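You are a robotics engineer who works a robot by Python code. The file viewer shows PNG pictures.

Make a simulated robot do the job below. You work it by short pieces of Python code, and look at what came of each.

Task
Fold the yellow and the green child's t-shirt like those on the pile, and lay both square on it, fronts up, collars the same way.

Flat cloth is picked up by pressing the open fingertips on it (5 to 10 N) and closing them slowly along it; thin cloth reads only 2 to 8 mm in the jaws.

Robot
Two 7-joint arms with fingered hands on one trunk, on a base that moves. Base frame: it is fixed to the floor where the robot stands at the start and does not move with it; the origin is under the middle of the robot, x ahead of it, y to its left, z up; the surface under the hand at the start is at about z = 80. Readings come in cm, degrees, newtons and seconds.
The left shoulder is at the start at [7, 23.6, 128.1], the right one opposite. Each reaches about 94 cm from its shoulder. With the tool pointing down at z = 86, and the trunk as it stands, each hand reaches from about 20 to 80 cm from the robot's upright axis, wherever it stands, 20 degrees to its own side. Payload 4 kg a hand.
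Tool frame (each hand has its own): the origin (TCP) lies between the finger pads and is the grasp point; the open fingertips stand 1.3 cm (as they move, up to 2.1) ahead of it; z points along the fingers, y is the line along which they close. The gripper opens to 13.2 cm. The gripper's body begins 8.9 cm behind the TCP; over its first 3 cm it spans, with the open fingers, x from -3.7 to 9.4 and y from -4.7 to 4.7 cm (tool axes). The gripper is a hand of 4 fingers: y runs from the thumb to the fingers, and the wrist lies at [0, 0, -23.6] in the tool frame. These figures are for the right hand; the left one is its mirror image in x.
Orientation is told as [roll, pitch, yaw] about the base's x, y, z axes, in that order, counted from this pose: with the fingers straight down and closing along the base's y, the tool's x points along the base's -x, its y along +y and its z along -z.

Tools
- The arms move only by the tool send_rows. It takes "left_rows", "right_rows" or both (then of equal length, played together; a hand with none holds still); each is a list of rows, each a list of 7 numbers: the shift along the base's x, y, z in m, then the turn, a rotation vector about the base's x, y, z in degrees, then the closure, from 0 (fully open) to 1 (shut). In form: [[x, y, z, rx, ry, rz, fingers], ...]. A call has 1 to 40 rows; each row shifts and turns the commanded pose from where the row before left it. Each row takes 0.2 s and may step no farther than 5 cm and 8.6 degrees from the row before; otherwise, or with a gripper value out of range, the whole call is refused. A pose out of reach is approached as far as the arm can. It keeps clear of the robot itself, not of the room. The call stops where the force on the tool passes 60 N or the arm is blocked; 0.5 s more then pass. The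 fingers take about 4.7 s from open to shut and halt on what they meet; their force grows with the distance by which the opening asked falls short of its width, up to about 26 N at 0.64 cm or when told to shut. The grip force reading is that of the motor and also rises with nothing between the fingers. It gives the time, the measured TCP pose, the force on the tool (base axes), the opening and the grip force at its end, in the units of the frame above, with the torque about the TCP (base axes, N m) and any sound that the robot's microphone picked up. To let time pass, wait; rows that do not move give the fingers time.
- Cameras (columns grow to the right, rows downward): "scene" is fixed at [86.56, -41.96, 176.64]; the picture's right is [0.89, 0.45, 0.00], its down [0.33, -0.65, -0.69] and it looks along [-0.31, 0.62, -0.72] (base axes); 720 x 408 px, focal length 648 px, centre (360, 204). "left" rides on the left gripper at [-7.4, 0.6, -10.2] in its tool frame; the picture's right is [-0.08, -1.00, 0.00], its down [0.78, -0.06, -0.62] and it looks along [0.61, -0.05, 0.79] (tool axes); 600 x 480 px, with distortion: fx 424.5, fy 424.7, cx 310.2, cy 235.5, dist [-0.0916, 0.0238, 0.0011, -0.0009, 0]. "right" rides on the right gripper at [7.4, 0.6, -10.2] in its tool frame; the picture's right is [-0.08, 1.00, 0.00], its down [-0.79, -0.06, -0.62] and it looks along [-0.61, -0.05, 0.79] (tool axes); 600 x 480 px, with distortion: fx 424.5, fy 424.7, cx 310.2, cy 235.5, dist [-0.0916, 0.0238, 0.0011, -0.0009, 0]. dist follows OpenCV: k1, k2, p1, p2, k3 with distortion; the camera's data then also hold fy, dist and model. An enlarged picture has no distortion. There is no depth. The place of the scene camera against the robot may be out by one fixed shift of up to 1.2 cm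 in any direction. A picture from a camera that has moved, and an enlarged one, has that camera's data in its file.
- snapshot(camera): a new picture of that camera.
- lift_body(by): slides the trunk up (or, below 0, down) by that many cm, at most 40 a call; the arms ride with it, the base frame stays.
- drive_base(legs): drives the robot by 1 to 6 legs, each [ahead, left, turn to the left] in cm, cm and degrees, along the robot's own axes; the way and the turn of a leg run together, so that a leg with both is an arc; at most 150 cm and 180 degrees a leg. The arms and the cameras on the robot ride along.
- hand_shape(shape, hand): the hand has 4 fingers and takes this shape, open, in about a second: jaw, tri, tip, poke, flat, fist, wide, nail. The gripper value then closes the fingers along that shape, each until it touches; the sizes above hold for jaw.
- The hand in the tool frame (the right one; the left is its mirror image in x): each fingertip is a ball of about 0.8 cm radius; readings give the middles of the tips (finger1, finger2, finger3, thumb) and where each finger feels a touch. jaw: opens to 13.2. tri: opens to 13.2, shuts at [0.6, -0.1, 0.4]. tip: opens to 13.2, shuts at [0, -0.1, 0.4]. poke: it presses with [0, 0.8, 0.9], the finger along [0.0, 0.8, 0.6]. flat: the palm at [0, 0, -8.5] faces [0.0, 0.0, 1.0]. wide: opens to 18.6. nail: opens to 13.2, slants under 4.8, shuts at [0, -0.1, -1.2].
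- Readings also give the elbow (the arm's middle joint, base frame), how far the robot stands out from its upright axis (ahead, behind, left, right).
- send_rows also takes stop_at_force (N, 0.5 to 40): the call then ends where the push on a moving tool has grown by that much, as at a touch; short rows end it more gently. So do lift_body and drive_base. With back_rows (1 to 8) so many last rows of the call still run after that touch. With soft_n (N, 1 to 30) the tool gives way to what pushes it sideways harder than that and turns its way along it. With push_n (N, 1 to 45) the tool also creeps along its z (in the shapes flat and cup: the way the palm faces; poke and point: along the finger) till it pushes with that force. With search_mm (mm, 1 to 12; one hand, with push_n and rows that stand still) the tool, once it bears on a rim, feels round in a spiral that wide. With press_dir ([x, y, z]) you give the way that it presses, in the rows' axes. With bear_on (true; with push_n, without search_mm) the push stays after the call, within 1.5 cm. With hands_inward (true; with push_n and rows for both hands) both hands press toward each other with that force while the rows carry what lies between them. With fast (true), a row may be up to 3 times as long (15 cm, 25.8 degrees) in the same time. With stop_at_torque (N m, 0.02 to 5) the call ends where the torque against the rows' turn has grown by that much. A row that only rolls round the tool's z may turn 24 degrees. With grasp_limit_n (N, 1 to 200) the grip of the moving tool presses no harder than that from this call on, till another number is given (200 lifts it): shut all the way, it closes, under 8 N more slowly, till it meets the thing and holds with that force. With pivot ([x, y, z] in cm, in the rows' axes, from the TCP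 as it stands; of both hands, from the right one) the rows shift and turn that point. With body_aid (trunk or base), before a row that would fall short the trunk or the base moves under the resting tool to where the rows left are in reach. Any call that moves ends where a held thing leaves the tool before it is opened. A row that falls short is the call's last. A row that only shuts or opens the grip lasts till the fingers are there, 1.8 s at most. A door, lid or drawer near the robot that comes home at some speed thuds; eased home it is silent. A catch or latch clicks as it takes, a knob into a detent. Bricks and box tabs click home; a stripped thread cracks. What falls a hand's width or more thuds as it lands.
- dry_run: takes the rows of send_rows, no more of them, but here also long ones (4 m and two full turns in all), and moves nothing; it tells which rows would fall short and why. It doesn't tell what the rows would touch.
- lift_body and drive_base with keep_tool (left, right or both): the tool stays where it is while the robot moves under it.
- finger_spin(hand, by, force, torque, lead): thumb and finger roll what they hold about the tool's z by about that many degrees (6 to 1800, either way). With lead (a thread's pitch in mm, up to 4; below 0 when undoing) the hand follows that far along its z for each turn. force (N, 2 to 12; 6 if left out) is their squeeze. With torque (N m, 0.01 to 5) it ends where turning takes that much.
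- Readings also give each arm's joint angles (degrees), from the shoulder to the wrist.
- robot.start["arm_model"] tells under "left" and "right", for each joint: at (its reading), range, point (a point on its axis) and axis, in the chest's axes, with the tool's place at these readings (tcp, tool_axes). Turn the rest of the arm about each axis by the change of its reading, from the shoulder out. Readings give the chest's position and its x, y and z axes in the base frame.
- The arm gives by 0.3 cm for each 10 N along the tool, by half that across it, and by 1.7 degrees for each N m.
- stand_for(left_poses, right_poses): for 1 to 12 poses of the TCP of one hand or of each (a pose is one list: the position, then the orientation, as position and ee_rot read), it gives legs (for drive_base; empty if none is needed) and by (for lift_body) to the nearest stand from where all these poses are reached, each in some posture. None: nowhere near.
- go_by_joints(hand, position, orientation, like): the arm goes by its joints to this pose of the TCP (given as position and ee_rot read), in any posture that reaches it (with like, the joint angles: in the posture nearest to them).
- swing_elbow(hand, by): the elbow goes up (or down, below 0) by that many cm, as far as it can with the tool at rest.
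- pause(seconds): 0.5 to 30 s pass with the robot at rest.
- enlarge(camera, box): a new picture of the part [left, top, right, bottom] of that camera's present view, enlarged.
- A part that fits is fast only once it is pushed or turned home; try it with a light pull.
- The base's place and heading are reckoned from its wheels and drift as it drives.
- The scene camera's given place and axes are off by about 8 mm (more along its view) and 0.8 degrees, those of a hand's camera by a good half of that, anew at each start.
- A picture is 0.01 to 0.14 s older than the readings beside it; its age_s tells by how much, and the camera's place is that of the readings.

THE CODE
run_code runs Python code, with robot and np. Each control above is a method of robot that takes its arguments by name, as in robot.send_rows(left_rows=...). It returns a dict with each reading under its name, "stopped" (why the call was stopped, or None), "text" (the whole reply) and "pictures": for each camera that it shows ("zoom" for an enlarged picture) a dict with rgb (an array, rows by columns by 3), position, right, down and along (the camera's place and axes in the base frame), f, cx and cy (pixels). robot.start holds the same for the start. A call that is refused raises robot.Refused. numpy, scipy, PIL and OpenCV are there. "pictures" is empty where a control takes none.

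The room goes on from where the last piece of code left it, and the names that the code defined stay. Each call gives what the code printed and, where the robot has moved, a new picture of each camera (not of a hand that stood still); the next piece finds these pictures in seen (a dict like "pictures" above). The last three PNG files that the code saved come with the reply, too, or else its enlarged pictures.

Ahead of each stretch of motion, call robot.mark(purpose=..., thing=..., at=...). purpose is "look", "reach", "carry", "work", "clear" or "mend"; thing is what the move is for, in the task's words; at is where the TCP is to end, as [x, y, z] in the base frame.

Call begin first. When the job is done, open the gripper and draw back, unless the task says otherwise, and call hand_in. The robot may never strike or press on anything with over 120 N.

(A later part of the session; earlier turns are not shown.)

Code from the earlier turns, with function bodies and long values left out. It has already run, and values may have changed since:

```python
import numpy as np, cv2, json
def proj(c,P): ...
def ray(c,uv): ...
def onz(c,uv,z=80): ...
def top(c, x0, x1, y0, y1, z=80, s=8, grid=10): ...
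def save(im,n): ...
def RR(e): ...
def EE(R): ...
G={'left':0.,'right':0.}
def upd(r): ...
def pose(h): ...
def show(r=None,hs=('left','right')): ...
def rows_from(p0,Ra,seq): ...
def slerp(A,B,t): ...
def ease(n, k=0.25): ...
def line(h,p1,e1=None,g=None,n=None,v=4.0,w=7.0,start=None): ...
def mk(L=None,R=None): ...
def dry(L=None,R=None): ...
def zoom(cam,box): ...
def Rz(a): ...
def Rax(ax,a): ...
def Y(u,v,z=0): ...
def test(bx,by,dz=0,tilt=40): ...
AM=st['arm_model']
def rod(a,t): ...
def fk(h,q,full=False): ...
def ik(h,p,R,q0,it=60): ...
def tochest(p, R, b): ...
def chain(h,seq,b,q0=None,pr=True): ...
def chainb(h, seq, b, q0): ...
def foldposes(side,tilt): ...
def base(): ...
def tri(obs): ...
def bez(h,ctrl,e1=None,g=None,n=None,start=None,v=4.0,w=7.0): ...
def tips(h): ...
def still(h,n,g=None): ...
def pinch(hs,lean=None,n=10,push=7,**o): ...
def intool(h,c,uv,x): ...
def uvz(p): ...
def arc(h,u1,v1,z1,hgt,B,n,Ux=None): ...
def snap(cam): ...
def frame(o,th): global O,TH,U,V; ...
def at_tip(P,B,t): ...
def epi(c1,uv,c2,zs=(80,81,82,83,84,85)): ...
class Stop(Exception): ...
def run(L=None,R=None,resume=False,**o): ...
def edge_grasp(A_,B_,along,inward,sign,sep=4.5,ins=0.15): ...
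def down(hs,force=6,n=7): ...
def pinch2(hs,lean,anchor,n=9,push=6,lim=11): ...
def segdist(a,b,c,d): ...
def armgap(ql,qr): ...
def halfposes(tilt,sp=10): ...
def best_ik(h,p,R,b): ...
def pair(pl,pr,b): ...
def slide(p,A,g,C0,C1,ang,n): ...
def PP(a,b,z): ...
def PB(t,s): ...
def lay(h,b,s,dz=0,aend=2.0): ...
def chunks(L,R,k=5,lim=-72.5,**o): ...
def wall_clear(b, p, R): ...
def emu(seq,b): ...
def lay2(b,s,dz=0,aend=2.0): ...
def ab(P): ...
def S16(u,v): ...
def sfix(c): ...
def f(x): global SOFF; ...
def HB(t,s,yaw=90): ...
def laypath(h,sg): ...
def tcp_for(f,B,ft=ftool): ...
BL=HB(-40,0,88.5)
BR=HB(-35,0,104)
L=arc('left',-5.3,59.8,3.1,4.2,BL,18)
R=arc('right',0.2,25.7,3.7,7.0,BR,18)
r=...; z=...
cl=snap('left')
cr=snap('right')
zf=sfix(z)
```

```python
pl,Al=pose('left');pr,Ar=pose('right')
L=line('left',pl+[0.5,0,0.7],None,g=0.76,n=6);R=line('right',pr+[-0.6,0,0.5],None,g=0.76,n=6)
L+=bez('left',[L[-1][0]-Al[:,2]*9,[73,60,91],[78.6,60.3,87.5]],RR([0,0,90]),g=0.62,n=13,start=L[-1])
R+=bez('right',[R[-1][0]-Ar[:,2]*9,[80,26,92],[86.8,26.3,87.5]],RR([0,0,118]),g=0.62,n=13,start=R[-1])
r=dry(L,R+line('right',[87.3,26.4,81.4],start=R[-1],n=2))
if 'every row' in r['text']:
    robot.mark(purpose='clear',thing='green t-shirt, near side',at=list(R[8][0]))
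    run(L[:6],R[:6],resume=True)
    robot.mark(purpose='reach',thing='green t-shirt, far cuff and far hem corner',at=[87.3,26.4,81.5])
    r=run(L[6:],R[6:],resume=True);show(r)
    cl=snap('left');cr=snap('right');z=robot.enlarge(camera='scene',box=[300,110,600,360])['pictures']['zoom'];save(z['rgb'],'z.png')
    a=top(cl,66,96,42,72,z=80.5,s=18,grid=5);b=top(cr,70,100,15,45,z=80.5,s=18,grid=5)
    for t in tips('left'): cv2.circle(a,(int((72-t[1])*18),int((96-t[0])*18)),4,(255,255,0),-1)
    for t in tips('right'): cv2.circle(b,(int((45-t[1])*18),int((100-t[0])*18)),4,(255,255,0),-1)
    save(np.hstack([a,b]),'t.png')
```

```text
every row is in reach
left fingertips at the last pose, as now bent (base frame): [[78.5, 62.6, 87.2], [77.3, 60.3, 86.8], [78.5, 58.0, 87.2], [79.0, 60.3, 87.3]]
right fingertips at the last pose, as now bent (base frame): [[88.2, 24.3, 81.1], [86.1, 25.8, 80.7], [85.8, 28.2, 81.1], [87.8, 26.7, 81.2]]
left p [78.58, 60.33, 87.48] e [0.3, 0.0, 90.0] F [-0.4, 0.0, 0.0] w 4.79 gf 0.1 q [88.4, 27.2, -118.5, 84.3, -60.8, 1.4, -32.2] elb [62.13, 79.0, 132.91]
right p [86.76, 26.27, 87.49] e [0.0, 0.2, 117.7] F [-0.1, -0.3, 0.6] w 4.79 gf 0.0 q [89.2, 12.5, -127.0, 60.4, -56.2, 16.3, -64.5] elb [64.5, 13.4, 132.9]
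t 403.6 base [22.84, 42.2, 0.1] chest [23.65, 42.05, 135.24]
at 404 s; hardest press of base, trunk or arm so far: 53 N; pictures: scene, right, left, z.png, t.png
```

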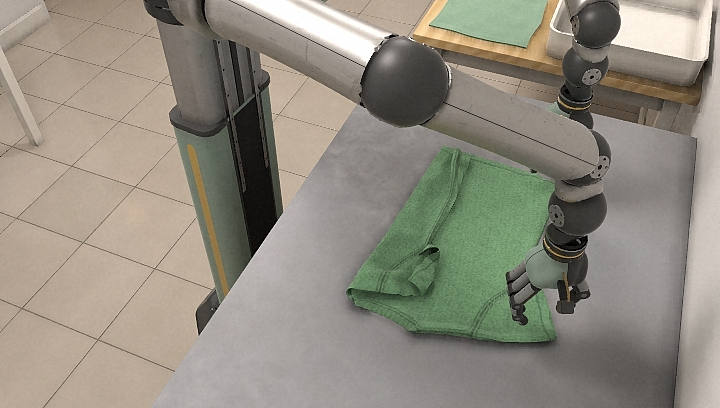

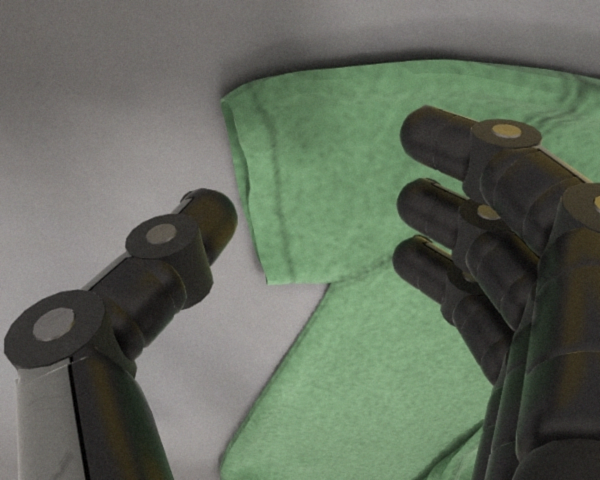

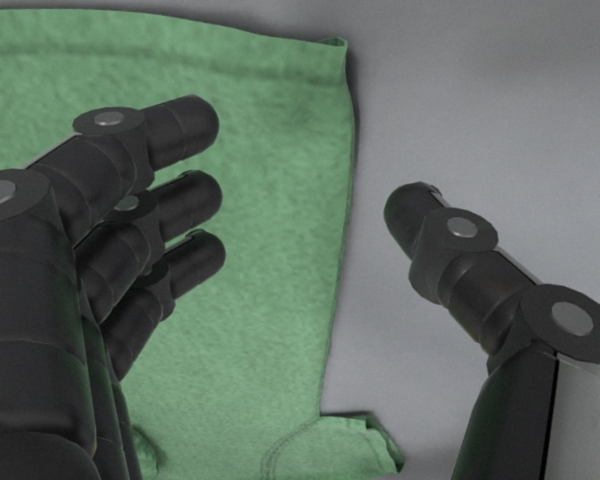

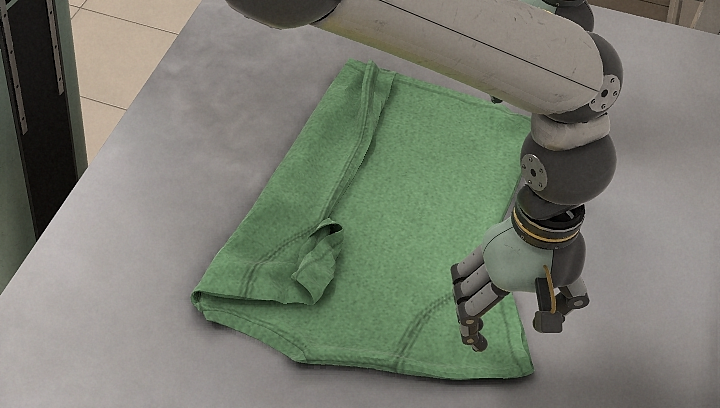

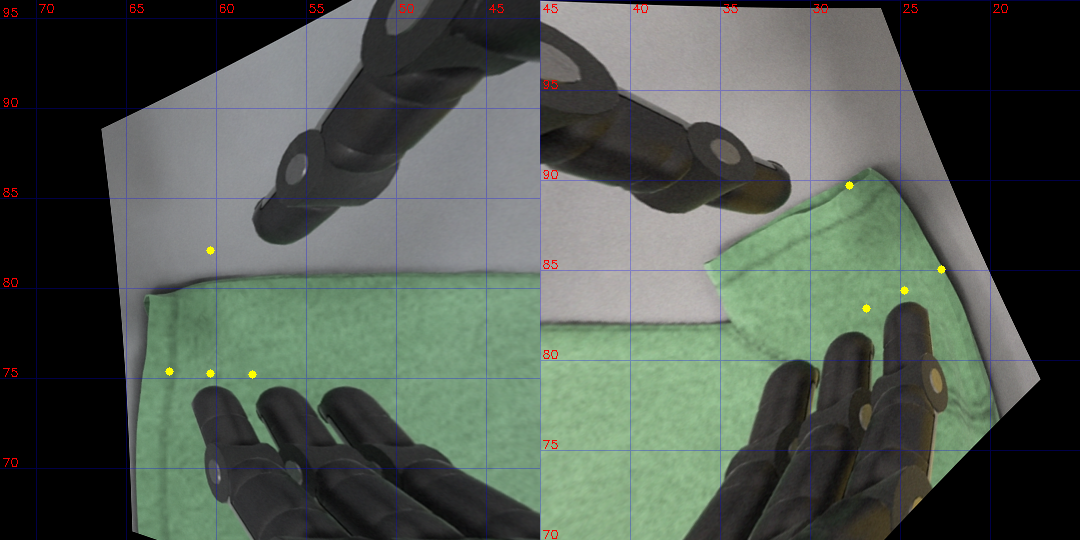

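```python
za=robot.enlarge(camera='scene',box=[340,225,470,320])['pictures']['zoom'];save(za['rgb'],'z.png')
zb=robot.enlarge(camera='scene',box=[410,135,510,215])['pictures']['zoom'];save(zb['rgb'],'z2.png')
save(top(sfix(z),45,85,10,72,z=81.5,s=16,grid=5),'t.png')
```

```text
at 404 s; hardest press of base, trunk or arm so far: 53 N; pictures: z.png, z2.png, t.png
```

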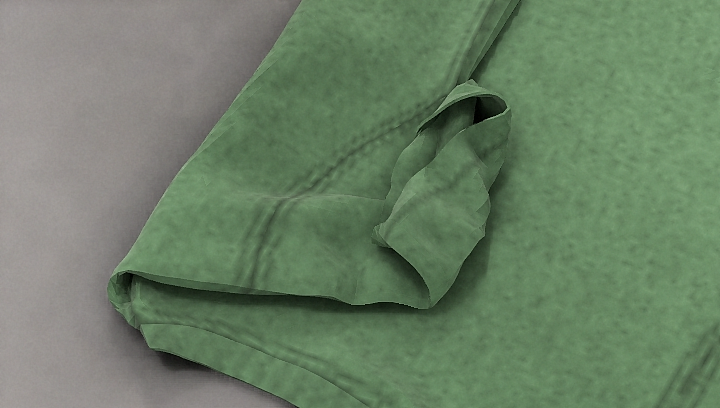

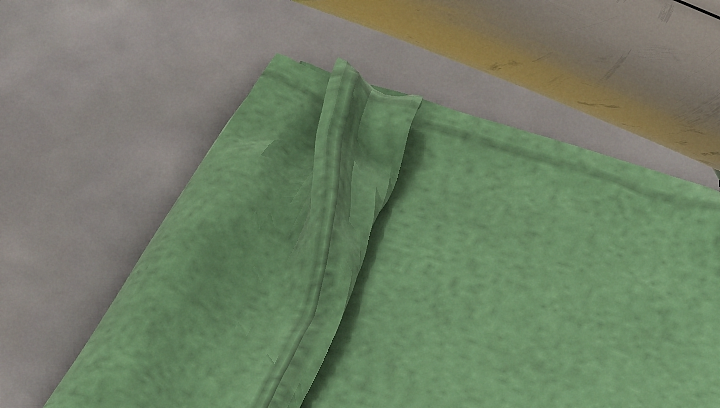

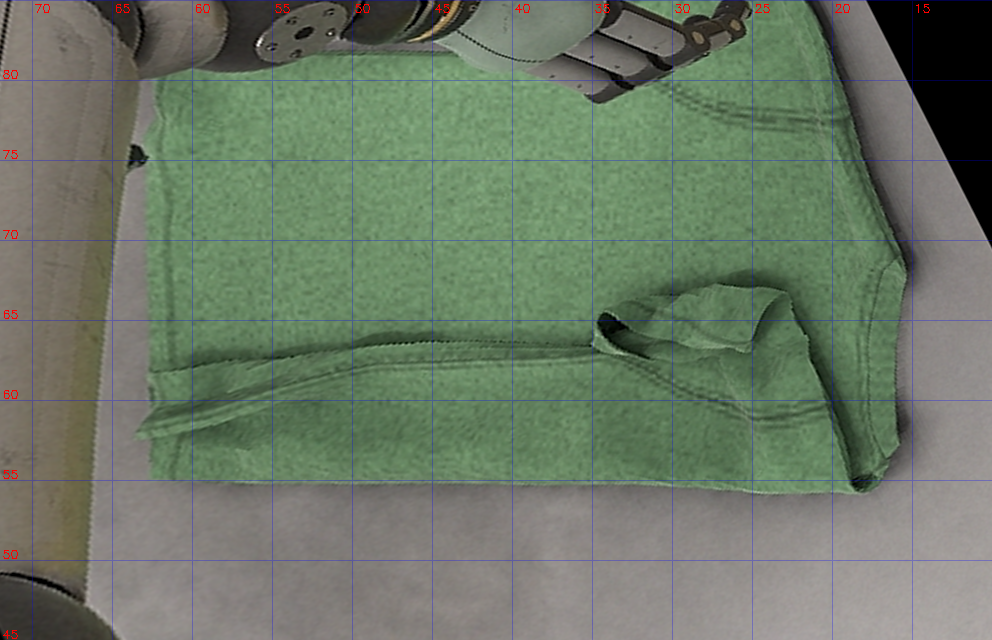

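```python
B4=HB(26,0,98);ft=np.array([0,4.75,0.45]);d=Rz(8)@np.array([1.,0,0]);f0=np.array([60.0,26.2,82.9])
T=lambda f: tcp_for(f,B4,ft)
R=bez('right',[T([70,26.5,91]),T(f0+[-2,0,7]),T(f0)],B4,g=0.4,n=13)
R+=line('right',T(f0+d*11.5-[0,0,.5]),start=R[-1],n=9)
R+=bez('right',[T(f0+d*15+[0,0,4]),[85,27.3,88],[87.2,27.0,85.5]],RR([0.5,0,118]),g=0.72,start=R[-1],n=9)
r=dry(None,R)
if 'every row' in r['text']:
    robot.mark(purpose='mend',thing='green t-shirt: brush the doubled near cuff flat',at=list(R[21][0]))
    run(None,R[:22],resume=True)
    robot.mark(purpose='reach',thing='green t-shirt, far cuff and far hem corner',at=[87.2,27.0,81.5])
    r=run(None,R[22:],resume=True);show(r,['right'])
    z=robot.enlarge(camera='scene',box=[300,110,600,360])['pictures']['zoom'];save(z['rgb'],'z.png')
    save(top(sfix(z),45,95,10,72,z=81.0,s=14,grid=5),'t.png')
```

```text
every row is in reach
right fingertips at the last pose, as now bent (base frame): [[85.4, 23.5, 84.9], [84.3, 25.5, 84.9], [83.2, 27.5, 84.9], [90.1, 28.6, 85.1]]
right p [87.13, 26.95, 85.49] e [0.4, 0.0, 118.1] F [0.2, 0.1, 0.5] w 3.71 gf 0.1 q [84.2, 10.5, -122.0, 53.1, -59.5, 14.3, -70.0] elb [64.3, 14.71, 130.09]
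t 411.5 base [22.84, 42.2, 0.1] chest [23.65, 42.05, 135.22]
at 412 s; hardest press of base, trunk or arm so far: 53 N; pictures: scene, right, z.png, t.png
```

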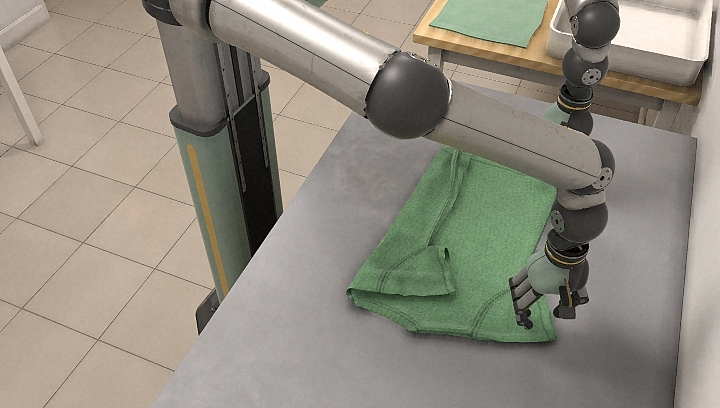

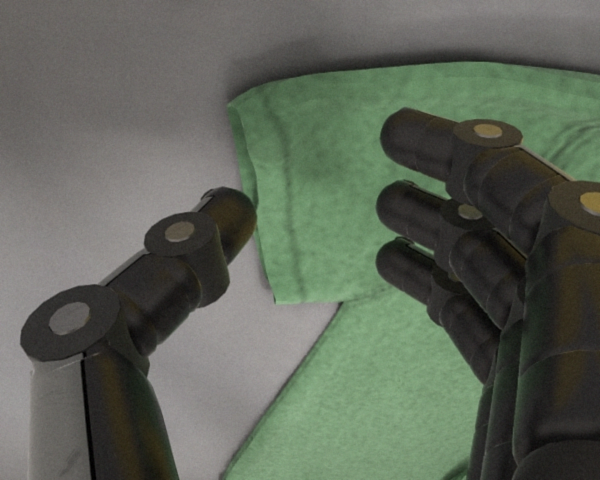

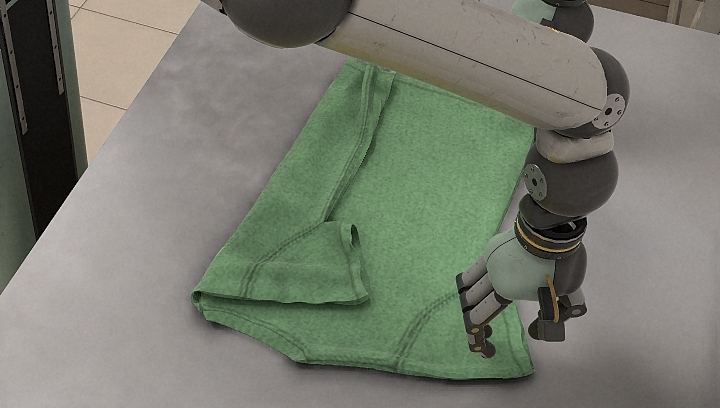

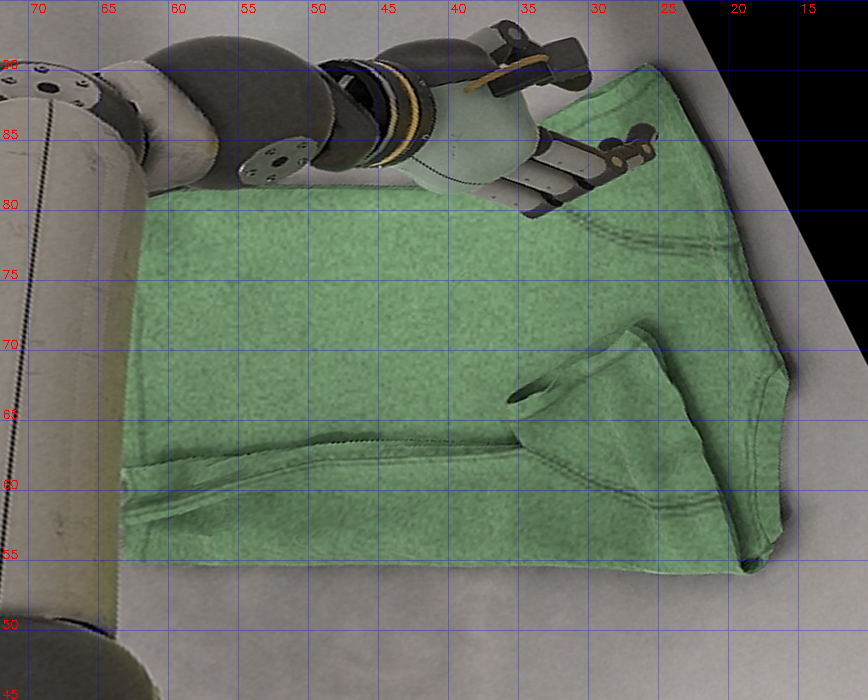

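```python
L=bez('left',[[77.7,60.9,85],[77.7,60.9,82.0]],RR([1,0,93]),g=0.74,n=7)
R=line('right',[86.95,27.2,82.1],RR([1,0,119]),g=0.74,n=7)
run(L,R);down(['left','right']);print(tips('left'),tips('right'))
```

```text
left z 81.36 F [-0.9, 0.7, 6.7] cop y 0.28 cop x -0.46
right z 81.65 F [0.2, 0.1, 7.0] cop y 0.71 cop x 0.09
[[75.4  63.05 81.01]
 [75.47 60.79 80.81]
 [75.5  58.51 80.85]
 [79.96 60.98 80.97]] [[85.88 23.93 81.03]
 [84.82 25.97 81.19]
 [83.69 27.93 81.15]
 [89.34 28.54 81.18]]
at 415 s; hardest press of base, trunk or arm so far: 53 N; pictures: scene, right, left
```

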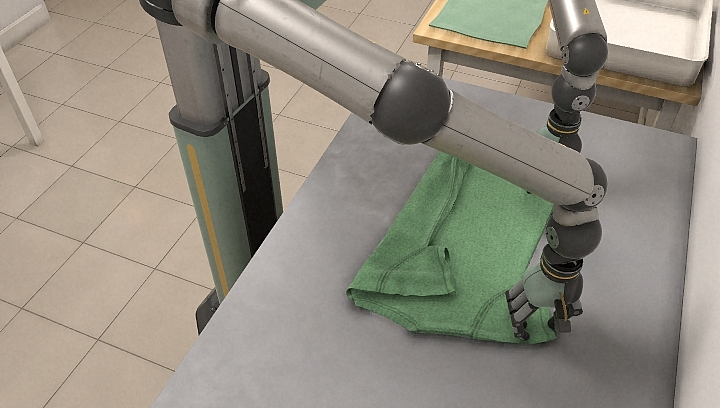

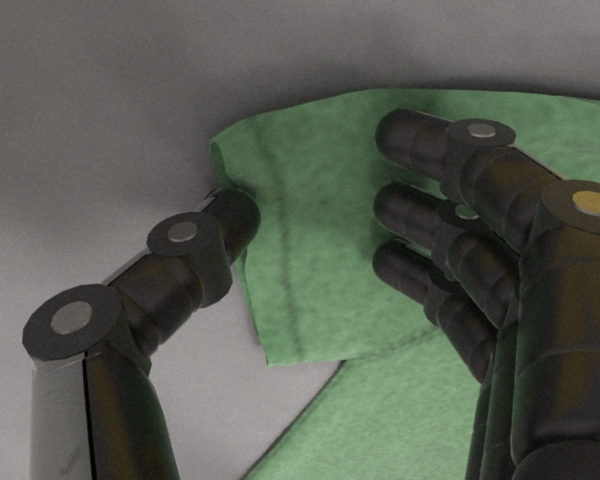

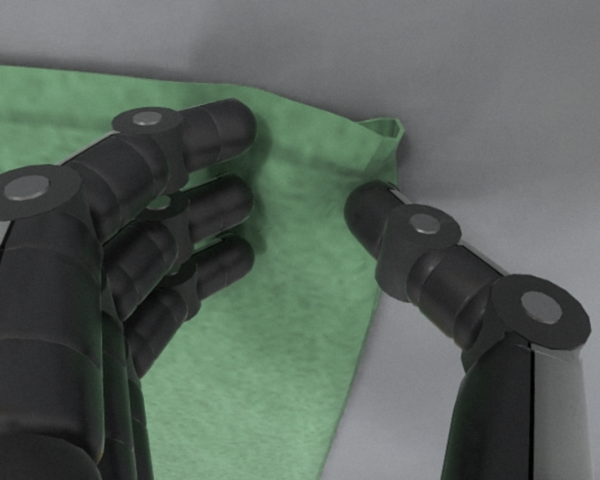

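```python
pinch2(['left','right'],{'left':0,'right':0},{'left':1.15,'right':1.45},lim=12)
print(uvz(pose('left')[0]),uvz(pose('right')[0]))
z=robot.enlarge(camera='scene',box=[300,110,600,360])['pictures']['zoom'];save(top(sfix(z),45,95,10,72,z=81.0,s=14,grid=5),'t.png')
```

```text
left [76.62, 60.73, 81.29] w 0.61 gf 11.9 [[-2.27, 0.63, 0.27], [-0.05, 1.29, 0.56], [2.36, 0.75, 0.42], [0.02, -0.61, 0.13]] [0.3, 0.5, 7.0]
right [85.78, 26.58, 81.57] w 0.51 gf 12.0 [[2.34, 0.43, 0.23], [-0.03, 1.13, 0.49], [-2.27, 0.68, 0.3], [-0.01, -0.78, 0.19]] [1.6, 1.2, 8.1]
[12.38 61.07  1.29] [22.43 27.18  1.57]
at 418 s; hardest press of base, trunk or arm so far: 53 N; pictures: scene, right, left, t.png
```

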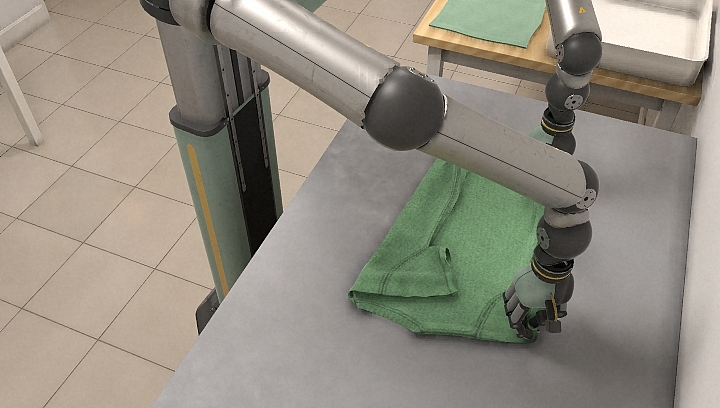

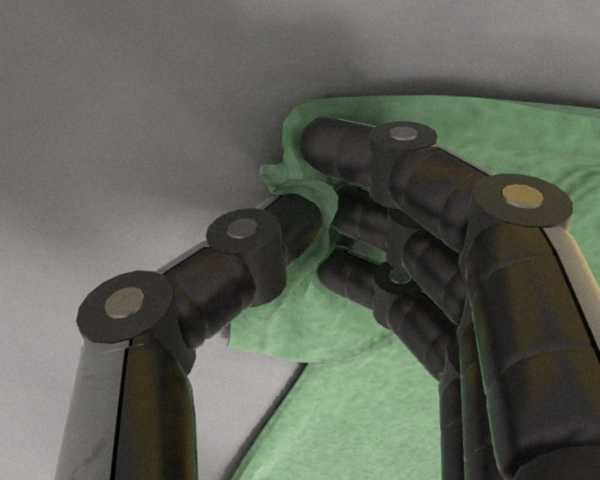

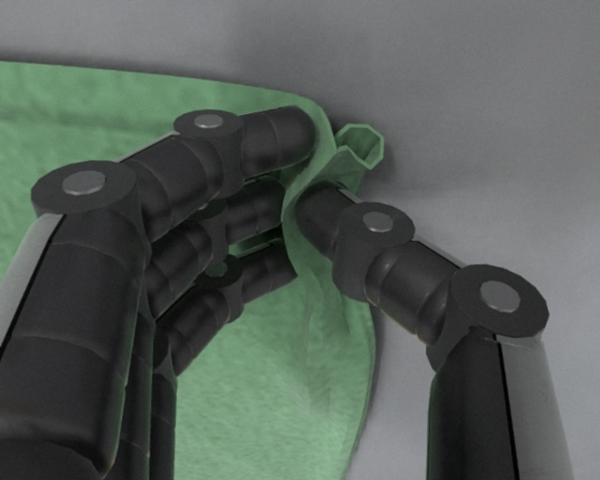

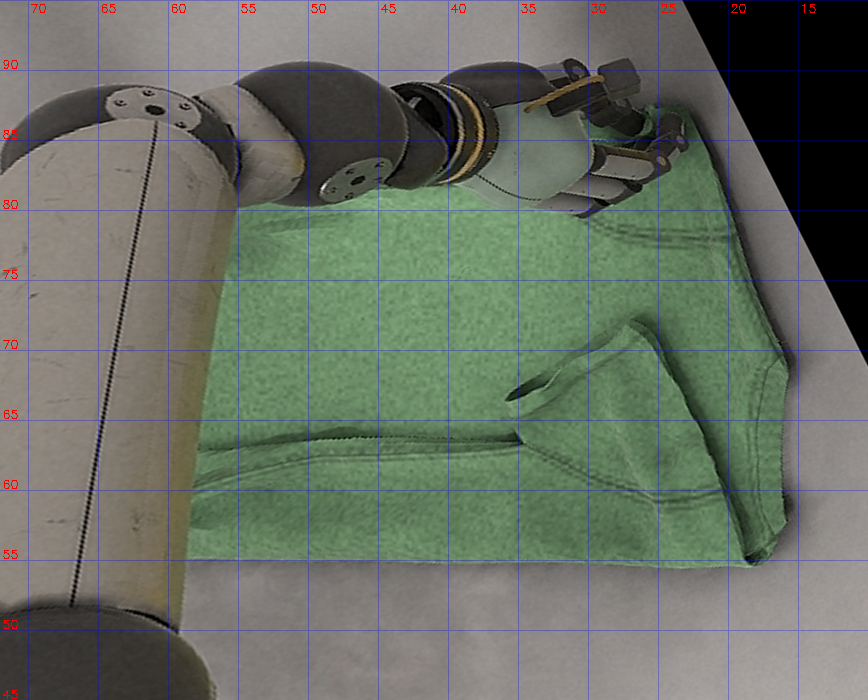

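```python
for t in(30,38,45,52):
    a=pair((Y(5.4,61,3.1),HB(t,0,88.5)),(Y(0.5,27.2,4.3),HB(t,0,62)),base());print(t,a)
print(AM['right'] if isinstance(AM,dict) and 0 else [j['range'] for j in robot.start['arm_model']['right']['joints']] if 'joints' in robot.start['arm_model']['right'] else robot.start['arm_model']['right'].keys())
```

```text
30 (29, 21, 34, array([ 49.47,  49.71, -92.13, 114.95, -37.23, -59.24, -56.91]), array([  61.22,   42.37, -108.61,  122.53,  -50.22,  -66.16,    0.05]))
38 (27, 20, 34, array([  60.6 ,   48.83, -116.76,  116.76,   -4.25,  -63.96,  -70.45]), array([  58.94,   45.23, -125.52,  123.9 ,   19.71,  -74.44,  -56.74]))
45 (-1, 8, -1, None, array([  75.55,   18.38, -139.44,  120.4 ,  -60.46,  -81.55,   44.81]))
52 (-1, 13, -1, None, array([  66.88,   21.68, -133.93,  117.28,  -67.38,  -93.67,   45.57]))
dict_keys(['at', 'range', 'point', 'axis', 'slides', 'tcp', 'tool_axes'])
at 418 s; hardest press of base, trunk or arm so far: 53 N; pictures: none, as the robot has not moved
```

```python
BL=HB(33,0,88.5);BR=HB(33,0,64)
L=arc('left',5.4,61.0,3.0,3.9,BL,19);R=arc('right',0.4,27.0,4.2,7.2,BR,19)
r=dry(L,R)
if 'every row' in r['text']:
    robot.mark(purpose='work',thing='green t-shirt: fold the far side in',at=list(R[-1][0]))
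    r=run(L,R,resume=True);show(r)
    cl=snap('left');cr=snap('right');z=robot.enlarge(camera='scene',box=[300,110,600,360])['pictures']['zoom'];save(z['rgb'],'z.png')
    save(top(sfix(z),45,95,10,72,z=81.3,s=14,grid=5),'t.png')
```

```text
every row is in reach
left fingertips at the last pose, as now bent (base frame): [[69.3, 63.2, 82.2], [68.8, 60.9, 81.7], [69.1, 58.6, 82.1], [70.1, 60.9, 83.0]]
right fingertips at the last pose, as now bent (base frame): [[62.6, 25.0, 82.9], [63.0, 27.4, 82.9], [64.2, 29.2, 83.9], [64.3, 26.6, 84.1]]
left p [69.56, 60.84, 82.7] e [-33.0, -0.6, 88.7] F [-0.3, 0.2, 0.1] w 0.07 gf 12.0 q [74.4, 43.1, -127.3, 116.7, -23.9, -58.4, -43.7] elb [55.61, 87.49, 126.21]
right p [63.63, 26.95, 83.92] e [-30.2, -13.8, 67.7] F [1.0, -0.6, 1.3] w 0.14 gf 11.8 q [69.6, 37.4, -122.7, 123.4, -42.2, -69.4, 2.7] elb [56.78, -0.51, 123.48]
t 423.3 base [22.84, 42.2, 0.1] chest [23.45, 42.04, 135.24]
at 423 s; hardest press of base, trunk or arm so far: 53 N; pictures: scene, right, left, z.png, t.png
```

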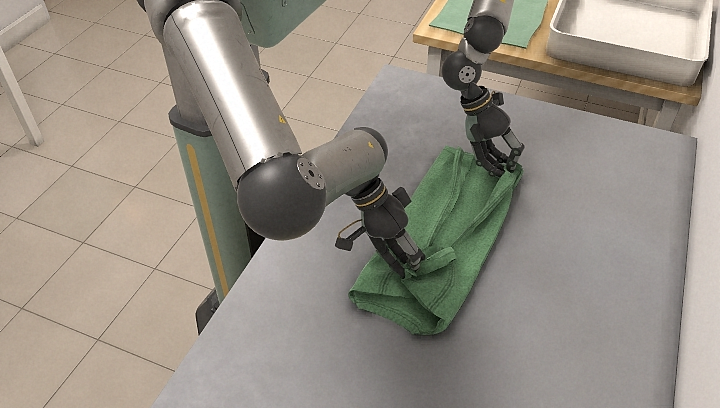

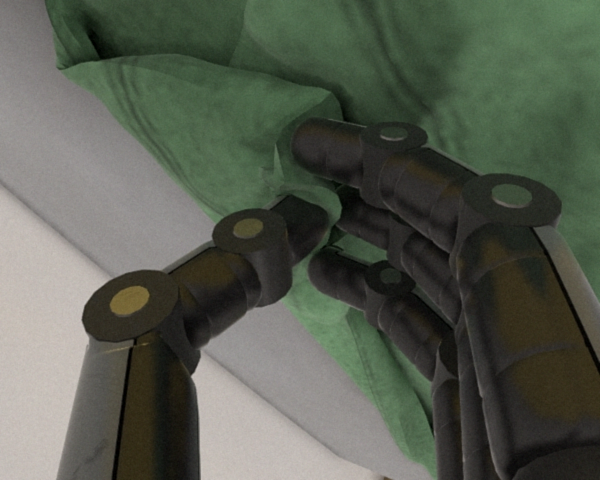

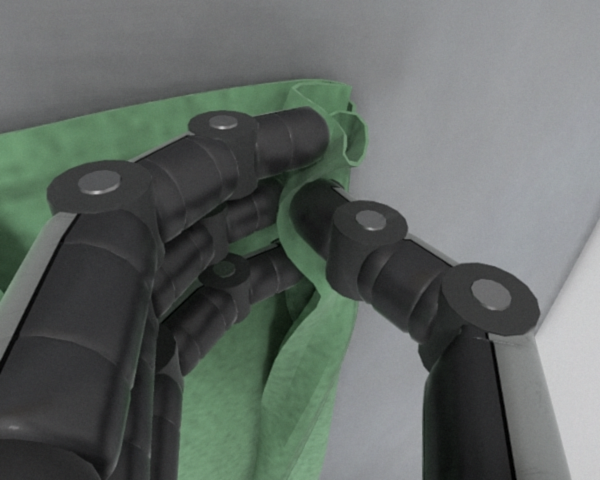

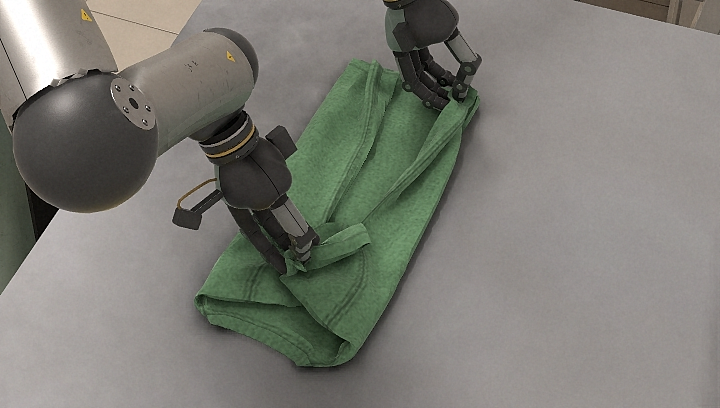

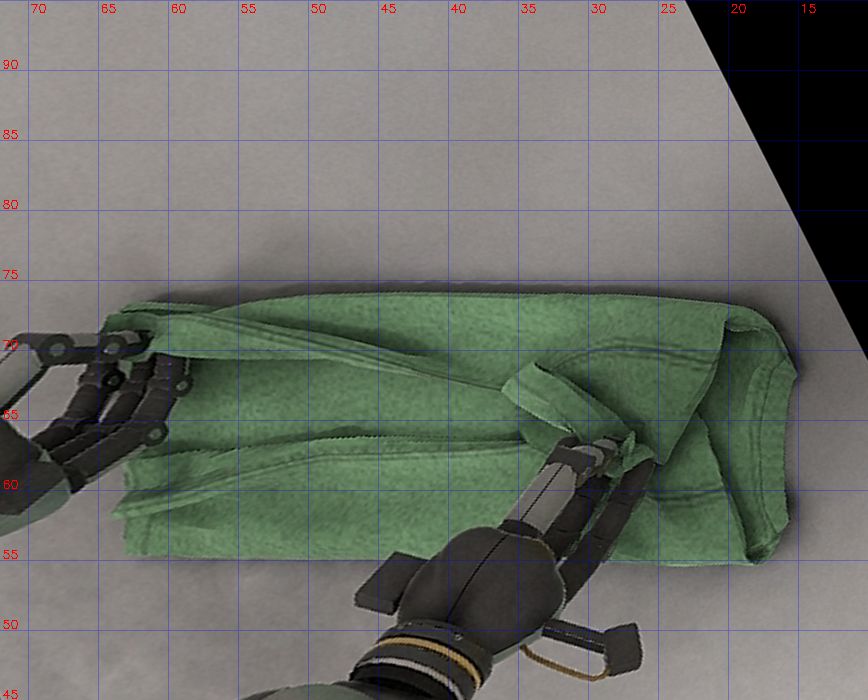

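```python
pl,Al=pose('left');pr,Ar=pose('right')
robot.mark(purpose='clear',thing='green t-shirt, far side',at=list(pr+[0,0,3.5]))
L=line('left',pl+[-0.4,0,1.0],HB(22,0,88.5),g=0.76,n=6);R=line('right',pr+[-0.5,0,1.0],HB(22,0,64),g=0.76,n=6)
L+=line('left',pl+[0.2,0,3.8],HB(-8,0,88.5),g=0.55,n=7,start=L[-1]);R+=line('right',pr+[0.8,0.5,3.8],HB(-8,0,68),g=0.55,n=7,start=R[-1])
r=dry(L,R)
if 'every row' in r['text']:
    r=run(L,R,resume=True);show(r);print(tips('left'),tips('right'))
    cl=snap('left');cr=snap('right');z=robot.enlarge(camera='scene',box=[320,120,560,350])['pictures']['zoom'];save(z['rgb'],'z.png')
    save(top(sfix(z),48,82,10,72,z=81.5,s=16,grid=5),'t.png')
```

```text
every row is in reach
left fingertips at the last pose, as now bent (base frame): [[69.5, 63.2, 86.2], [68.5, 60.9, 86.1], [69.1, 58.6, 86.3], [70.2, 60.9, 86.2]]
right fingertips at the last pose, as now bent (base frame): [[63.3, 25.3, 87.5], [63.3, 27.8, 87.2], [64.9, 29.6, 87.3], [64.9, 27.2, 87.5]]
left p [69.72, 60.87, 86.48] e [8.5, 0.1, 88.7] F [-0.2, -0.1, 0.0] w 5.41 gf 0.1 q [82.0, 33.4, -110.7, 94.1, -69.6, -1.3, -30.9] elb [60.22, 82.21, 129.81]
right p [64.33, 27.46, 87.65] e [7.3, 3.0, 68.2] F [0.1, 0.2, 0.6] w 5.68 gf 0.1 q [79.8, 32.5, -107.2, 105.7, -72.6, -7.1, 4.5] elb [60.3, 2.3, 128.8]
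t 426.3 base [22.84, 42.2, 0.1] chest [23.56, 42.06, 135.19]
[[66.12 63.28 86.46]
 [66.02 60.98 86.5 ]
 [66.03 58.64 86.47]
 [73.33 60.79 85.52]] [[60.13 26.59 87.71]
 [60.96 28.89 87.66]
 [61.74 31.01 87.49]
 [67.81 26.06 86.79]]
at 426 s; hardest press of base, trunk or arm so far: 53 N; pictures: scene, right, left, z.png, t.png
```

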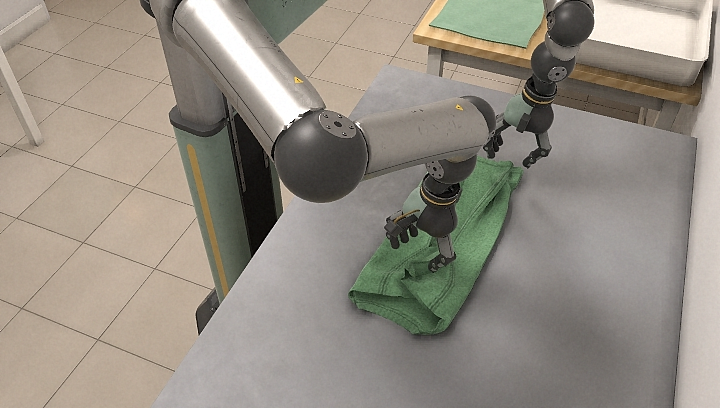

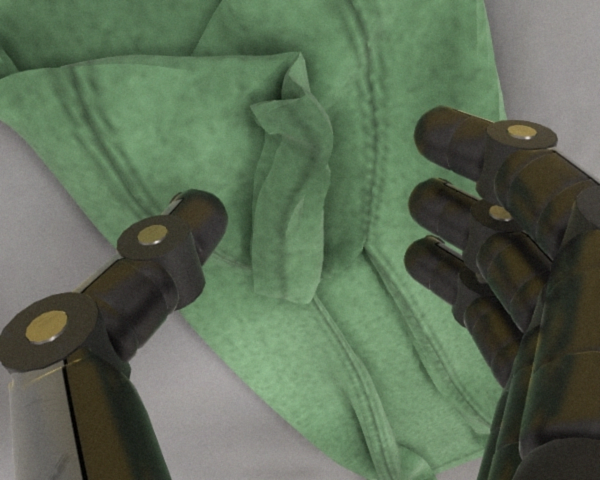

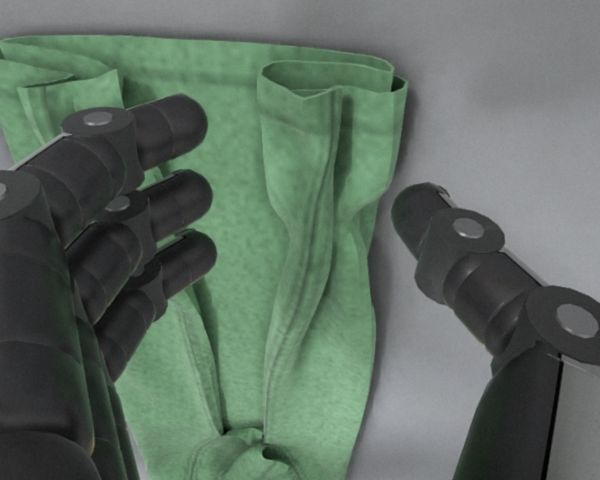

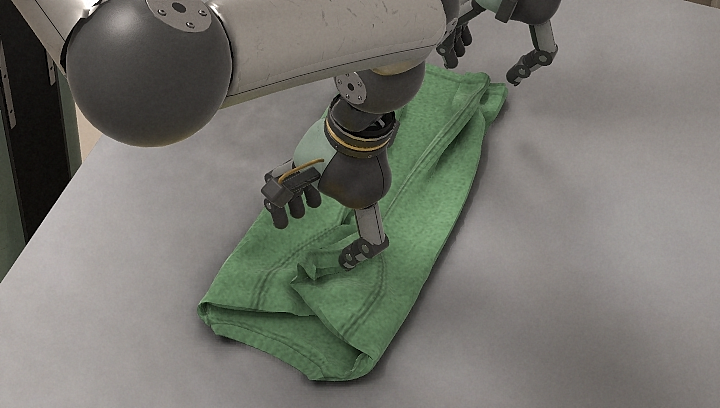

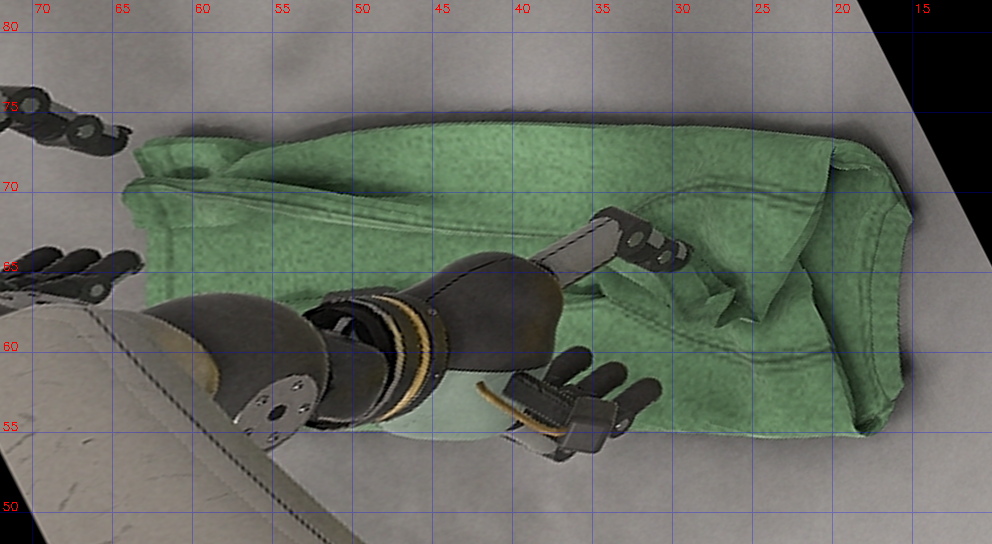

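```python
th=np.array([0,-3.8,0.4]);BL=HB(-20,0,88.5);BR=HB(-20,0,70)
TL=lambda f:tcp_for(f,BL,th);TR=lambda f:tcp_for(f,BR,th)
L=line('left',TL([72.9,60.6,82.9]),BL,n=4);R=line('right',TR([67.2,25.9,83.9]),BR,n=4)
L+=bez('left',[TL([68,60.6,82.6]),TL([65,60.6,82.2]),TL([63.5,60.6,82.2]),TL([63,60.6,87])],start=L[-1],n=12)
R+=bez('right',[TR([62,27.7,83.6]),TR([58.5,29,83.3]),TR([57,29.5,83.3]),TR([57,29.5,88])],start=R[-1],n=12)
r=dry(L,R)
if 'every row' in r['text']:
    robot.mark(purpose='work',thing='green t-shirt: smooth the far flap flat',at=list(R[-1][0]))
    r=run(L,R,resume=True);show(r)
    cl=snap('left');cr=snap('right');z=robot.enlarge(camera='scene',box=[320,120,560,350])['pictures']['zoom'];save(z['rgb'],'z.png')
    save(top(sfix(z),48,82,10,72,z=81.5,s=16,grid=5),'t.png')
```

```text
every row is in reach
left fingertips at the last pose, as now bent (base frame): [[56.1, 63.1, 89.3], [56.0, 60.8, 89.5], [56.0, 58.5, 89.5], [62.9, 60.6, 87.1]]
right fingertips at the last pose, as now bent (base frame): [[49.6, 29.9, 90.6], [50.5, 32.0, 90.2], [51.1, 34.2, 90.0], [57.0, 29.4, 88.0]]
left p [59.65, 60.71, 88.69] e [19.5, 0.7, 88.4] F [-0.6, 0.1, 0.0] w 5.85 gf 0.1 q [83.5, 36.8, -112.7, 107.2, -72.7, 5.5, -22.6] elb [59.2, 84.1, 130.59]
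right p [53.81, 30.77, 89.55] e [18.9, 6.8, 70.8] F [-0.2, 0.3, 0.2] w 5.88 gf 0.1 q [81.7, 28.5, -111.1, 115.5, -71.6, 2.6, 15.8] elb [61.51, 4.49, 129.51]
t 429.9 base [22.84, 42.2, 0.1] chest [23.52, 42.07, 135.16]
at 430 s; hardest press of base, trunk or arm so far: 53 N; pictures: scene, right, left, z.png, t.png
```

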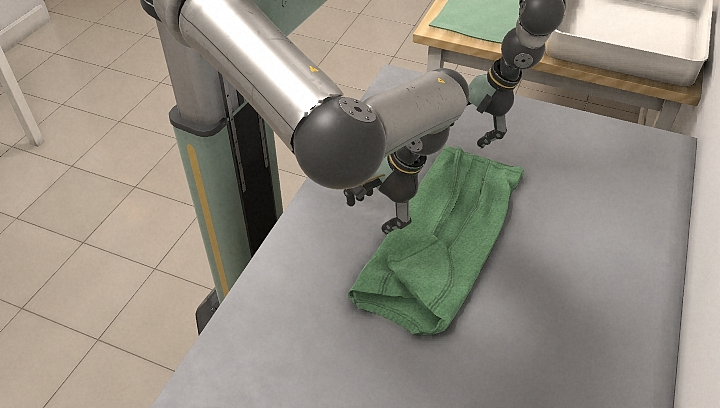

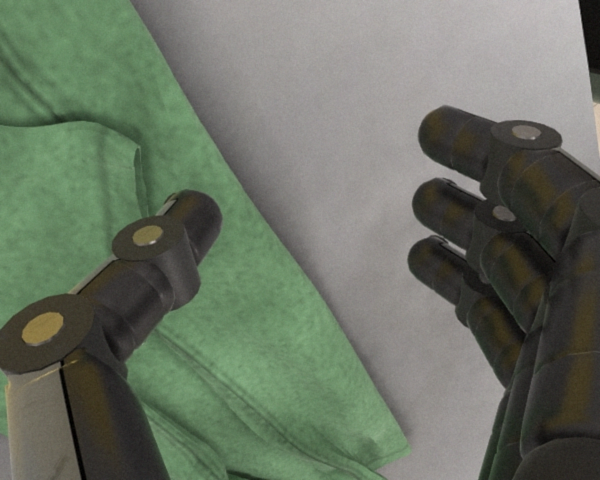

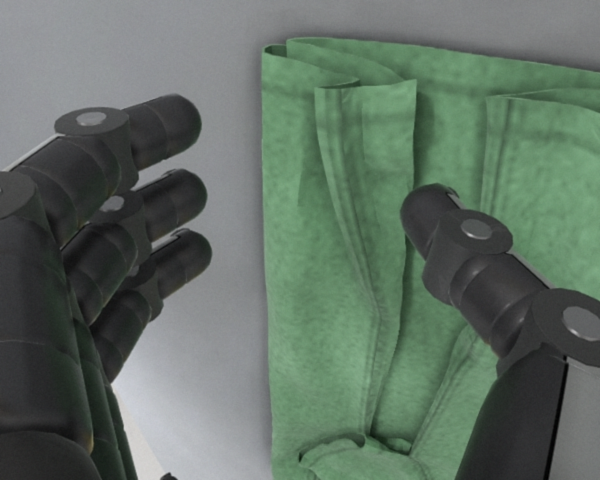

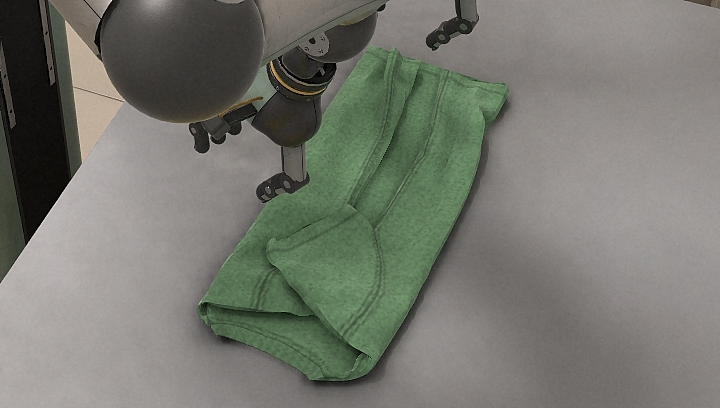

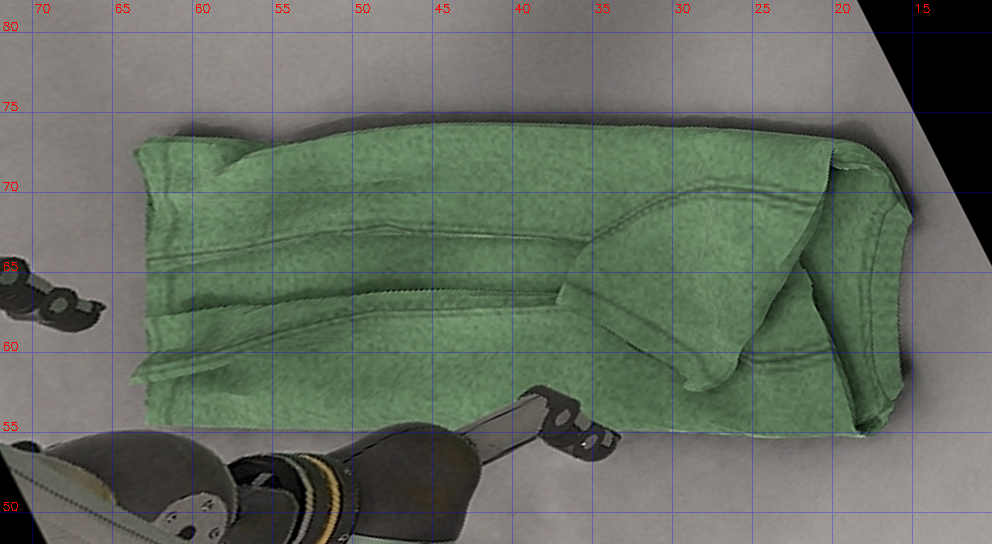

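```python
C0=np.array([64.4,39.3,0]);C1=np.array([63.5,42.0,0]);ANG=-89.2
pl0=np.array([64.3,54.0,82.5]);pr0=np.array([64.2,27.0,83.3])
L=bez('left',[[63.5,55,89],pl0],[0,0,90],g=0.08,n=11);R=bez('right',[[63,27.5,90.5],pr0],[0,0,90],g=0.08,n=11)
L2=slide(pl0-[0,0,.9],RR([0,0,90]),0.08,C0,C1,ANG,24);R2=slide(pr0-[0,0,1.3],RR([0,0,90]),0.08,C0,C1,ANG,24)
r=dry(L+L2,R+R2)
for i in(0,12,23): print(L2[i][0].round(1),R2[i][0].round(1),pair(L2[i][:2],R2[i][:2],base())[:3])
if 'every row' in r['text']:
    robot.mark(purpose='reach',thing='green t-shirt strip, to turn it on the table',at=list(pr0))
    run(L,R,resume=True);down(['left','right'],4,9);print(tips('left'),tips('right'))
```

```text
every row is in reach
left fingertips at the last pose, as now bent (base frame): [[80.4, 46.0, 81.0], [78.1, 46.0, 81.1], [75.8, 45.9, 81.1], [78.2, 38.4, 81.2]]
right fingertips at the last pose, as now bent (base frame): [[48.8, 45.7, 81.5], [51.1, 45.7, 81.5], [53.4, 45.7, 81.5], [51.3, 38.1, 81.6]]
[64.7 54.  81.6] [63.9 27.1 82. ] (20, 20, 27)
[74.9 50.5 81.6] [54.5 32.8 82. ] (20, 17, 25)
[78.2 42.3 81.6] [51.2 42.  82. ] (20, 16, 20)
left z 81.65 F [0.1, -0.2, 2.3] cop y -1.74 cop x -0.0
right z 82.54 F [0.2, -0.1, 1.1] cop y 4.53 cop x -1.85
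[[57.37 56.24 81.2 ]
 [57.36 53.93 81.2 ]
 [57.3  51.69 81.14]
 [71.21 53.92 81.21]] [[57.39 24.58 82.01]
 [57.32 26.93 81.86]
 [57.35 29.19 81.92]
 [71.27 26.92 82.18]]
at 435 s; hardest press of base, trunk or arm so far: 53 N; pictures: scene, right, left
```

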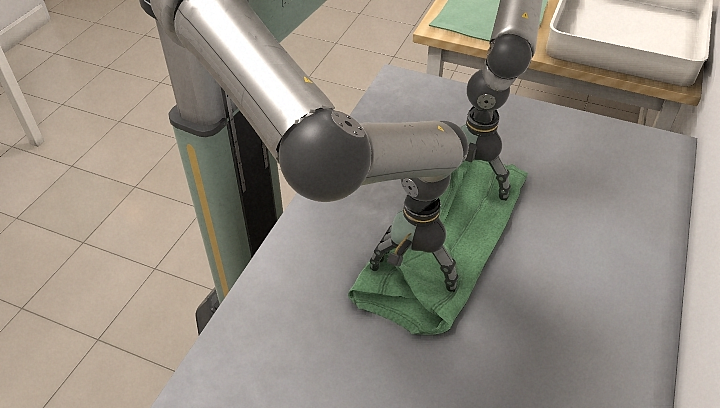

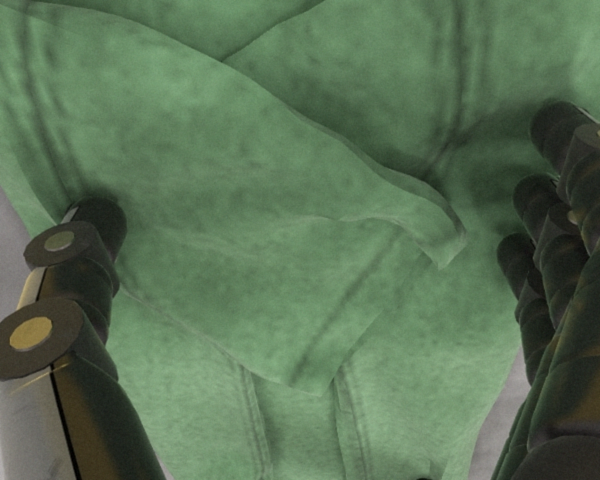

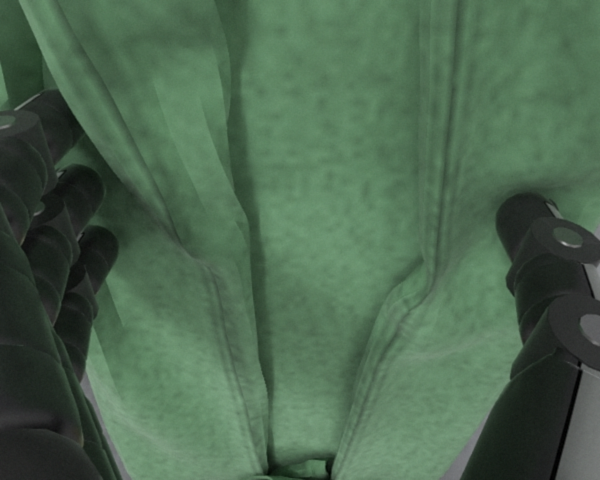

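```python
robot.mark(purpose='work',thing='green t-shirt strip: turn it on the table',at=[51.2,42,82])
pl,Al=pose('left');pr,Ar=pose('right')
L2=[(pl,Al,G['left'])]*7+slide(pl,Al,G['left'],C0,C1,ANG,26);R2=[(pr,Ar,G['right'])]*7+slide(pr,Ar,G['right'],C0,C1,ANG,26)
r=run(L2,R2,push_n=4.5,press_dir=[0,0,-1]);show(r)
z=robot.enlarge(camera='scene',box=[310,130,600,330])['pictures']['zoom'];save(z['rgb'],'z.png')
save(top(sfix(z),35,95,22,62,z=81.3,s=14,grid=5),'t.png')
```

```text
left p [78.21, 42.5, 81.51] e [0.4, -0.1, 1.3] F [-1.3, 0.7, 3.5] w 12.07 gf 0.1 q [84.1, -3.5, -129.8, 64.1, -51.7, 10.2, -105.3] elb [64.2, 61.09, 129.69]
right p [51.11, 42.05, 81.79] e [0.0, 0.2, 1.1] F [1.5, -0.4, 4.1] w 12.14 gf 0.1 q [62.1, 9.3, -106.5, 109.1, -79.4, -32.9, 99.7] elb [60.3, 15.79, 118.1]
t 442.0 base [22.84, 42.2, 0.1] chest [23.47, 41.98, 135.2]
at 442 s; hardest press of base, trunk or arm so far: 53 N; pictures: scene, right, left, z.png, t.png
```

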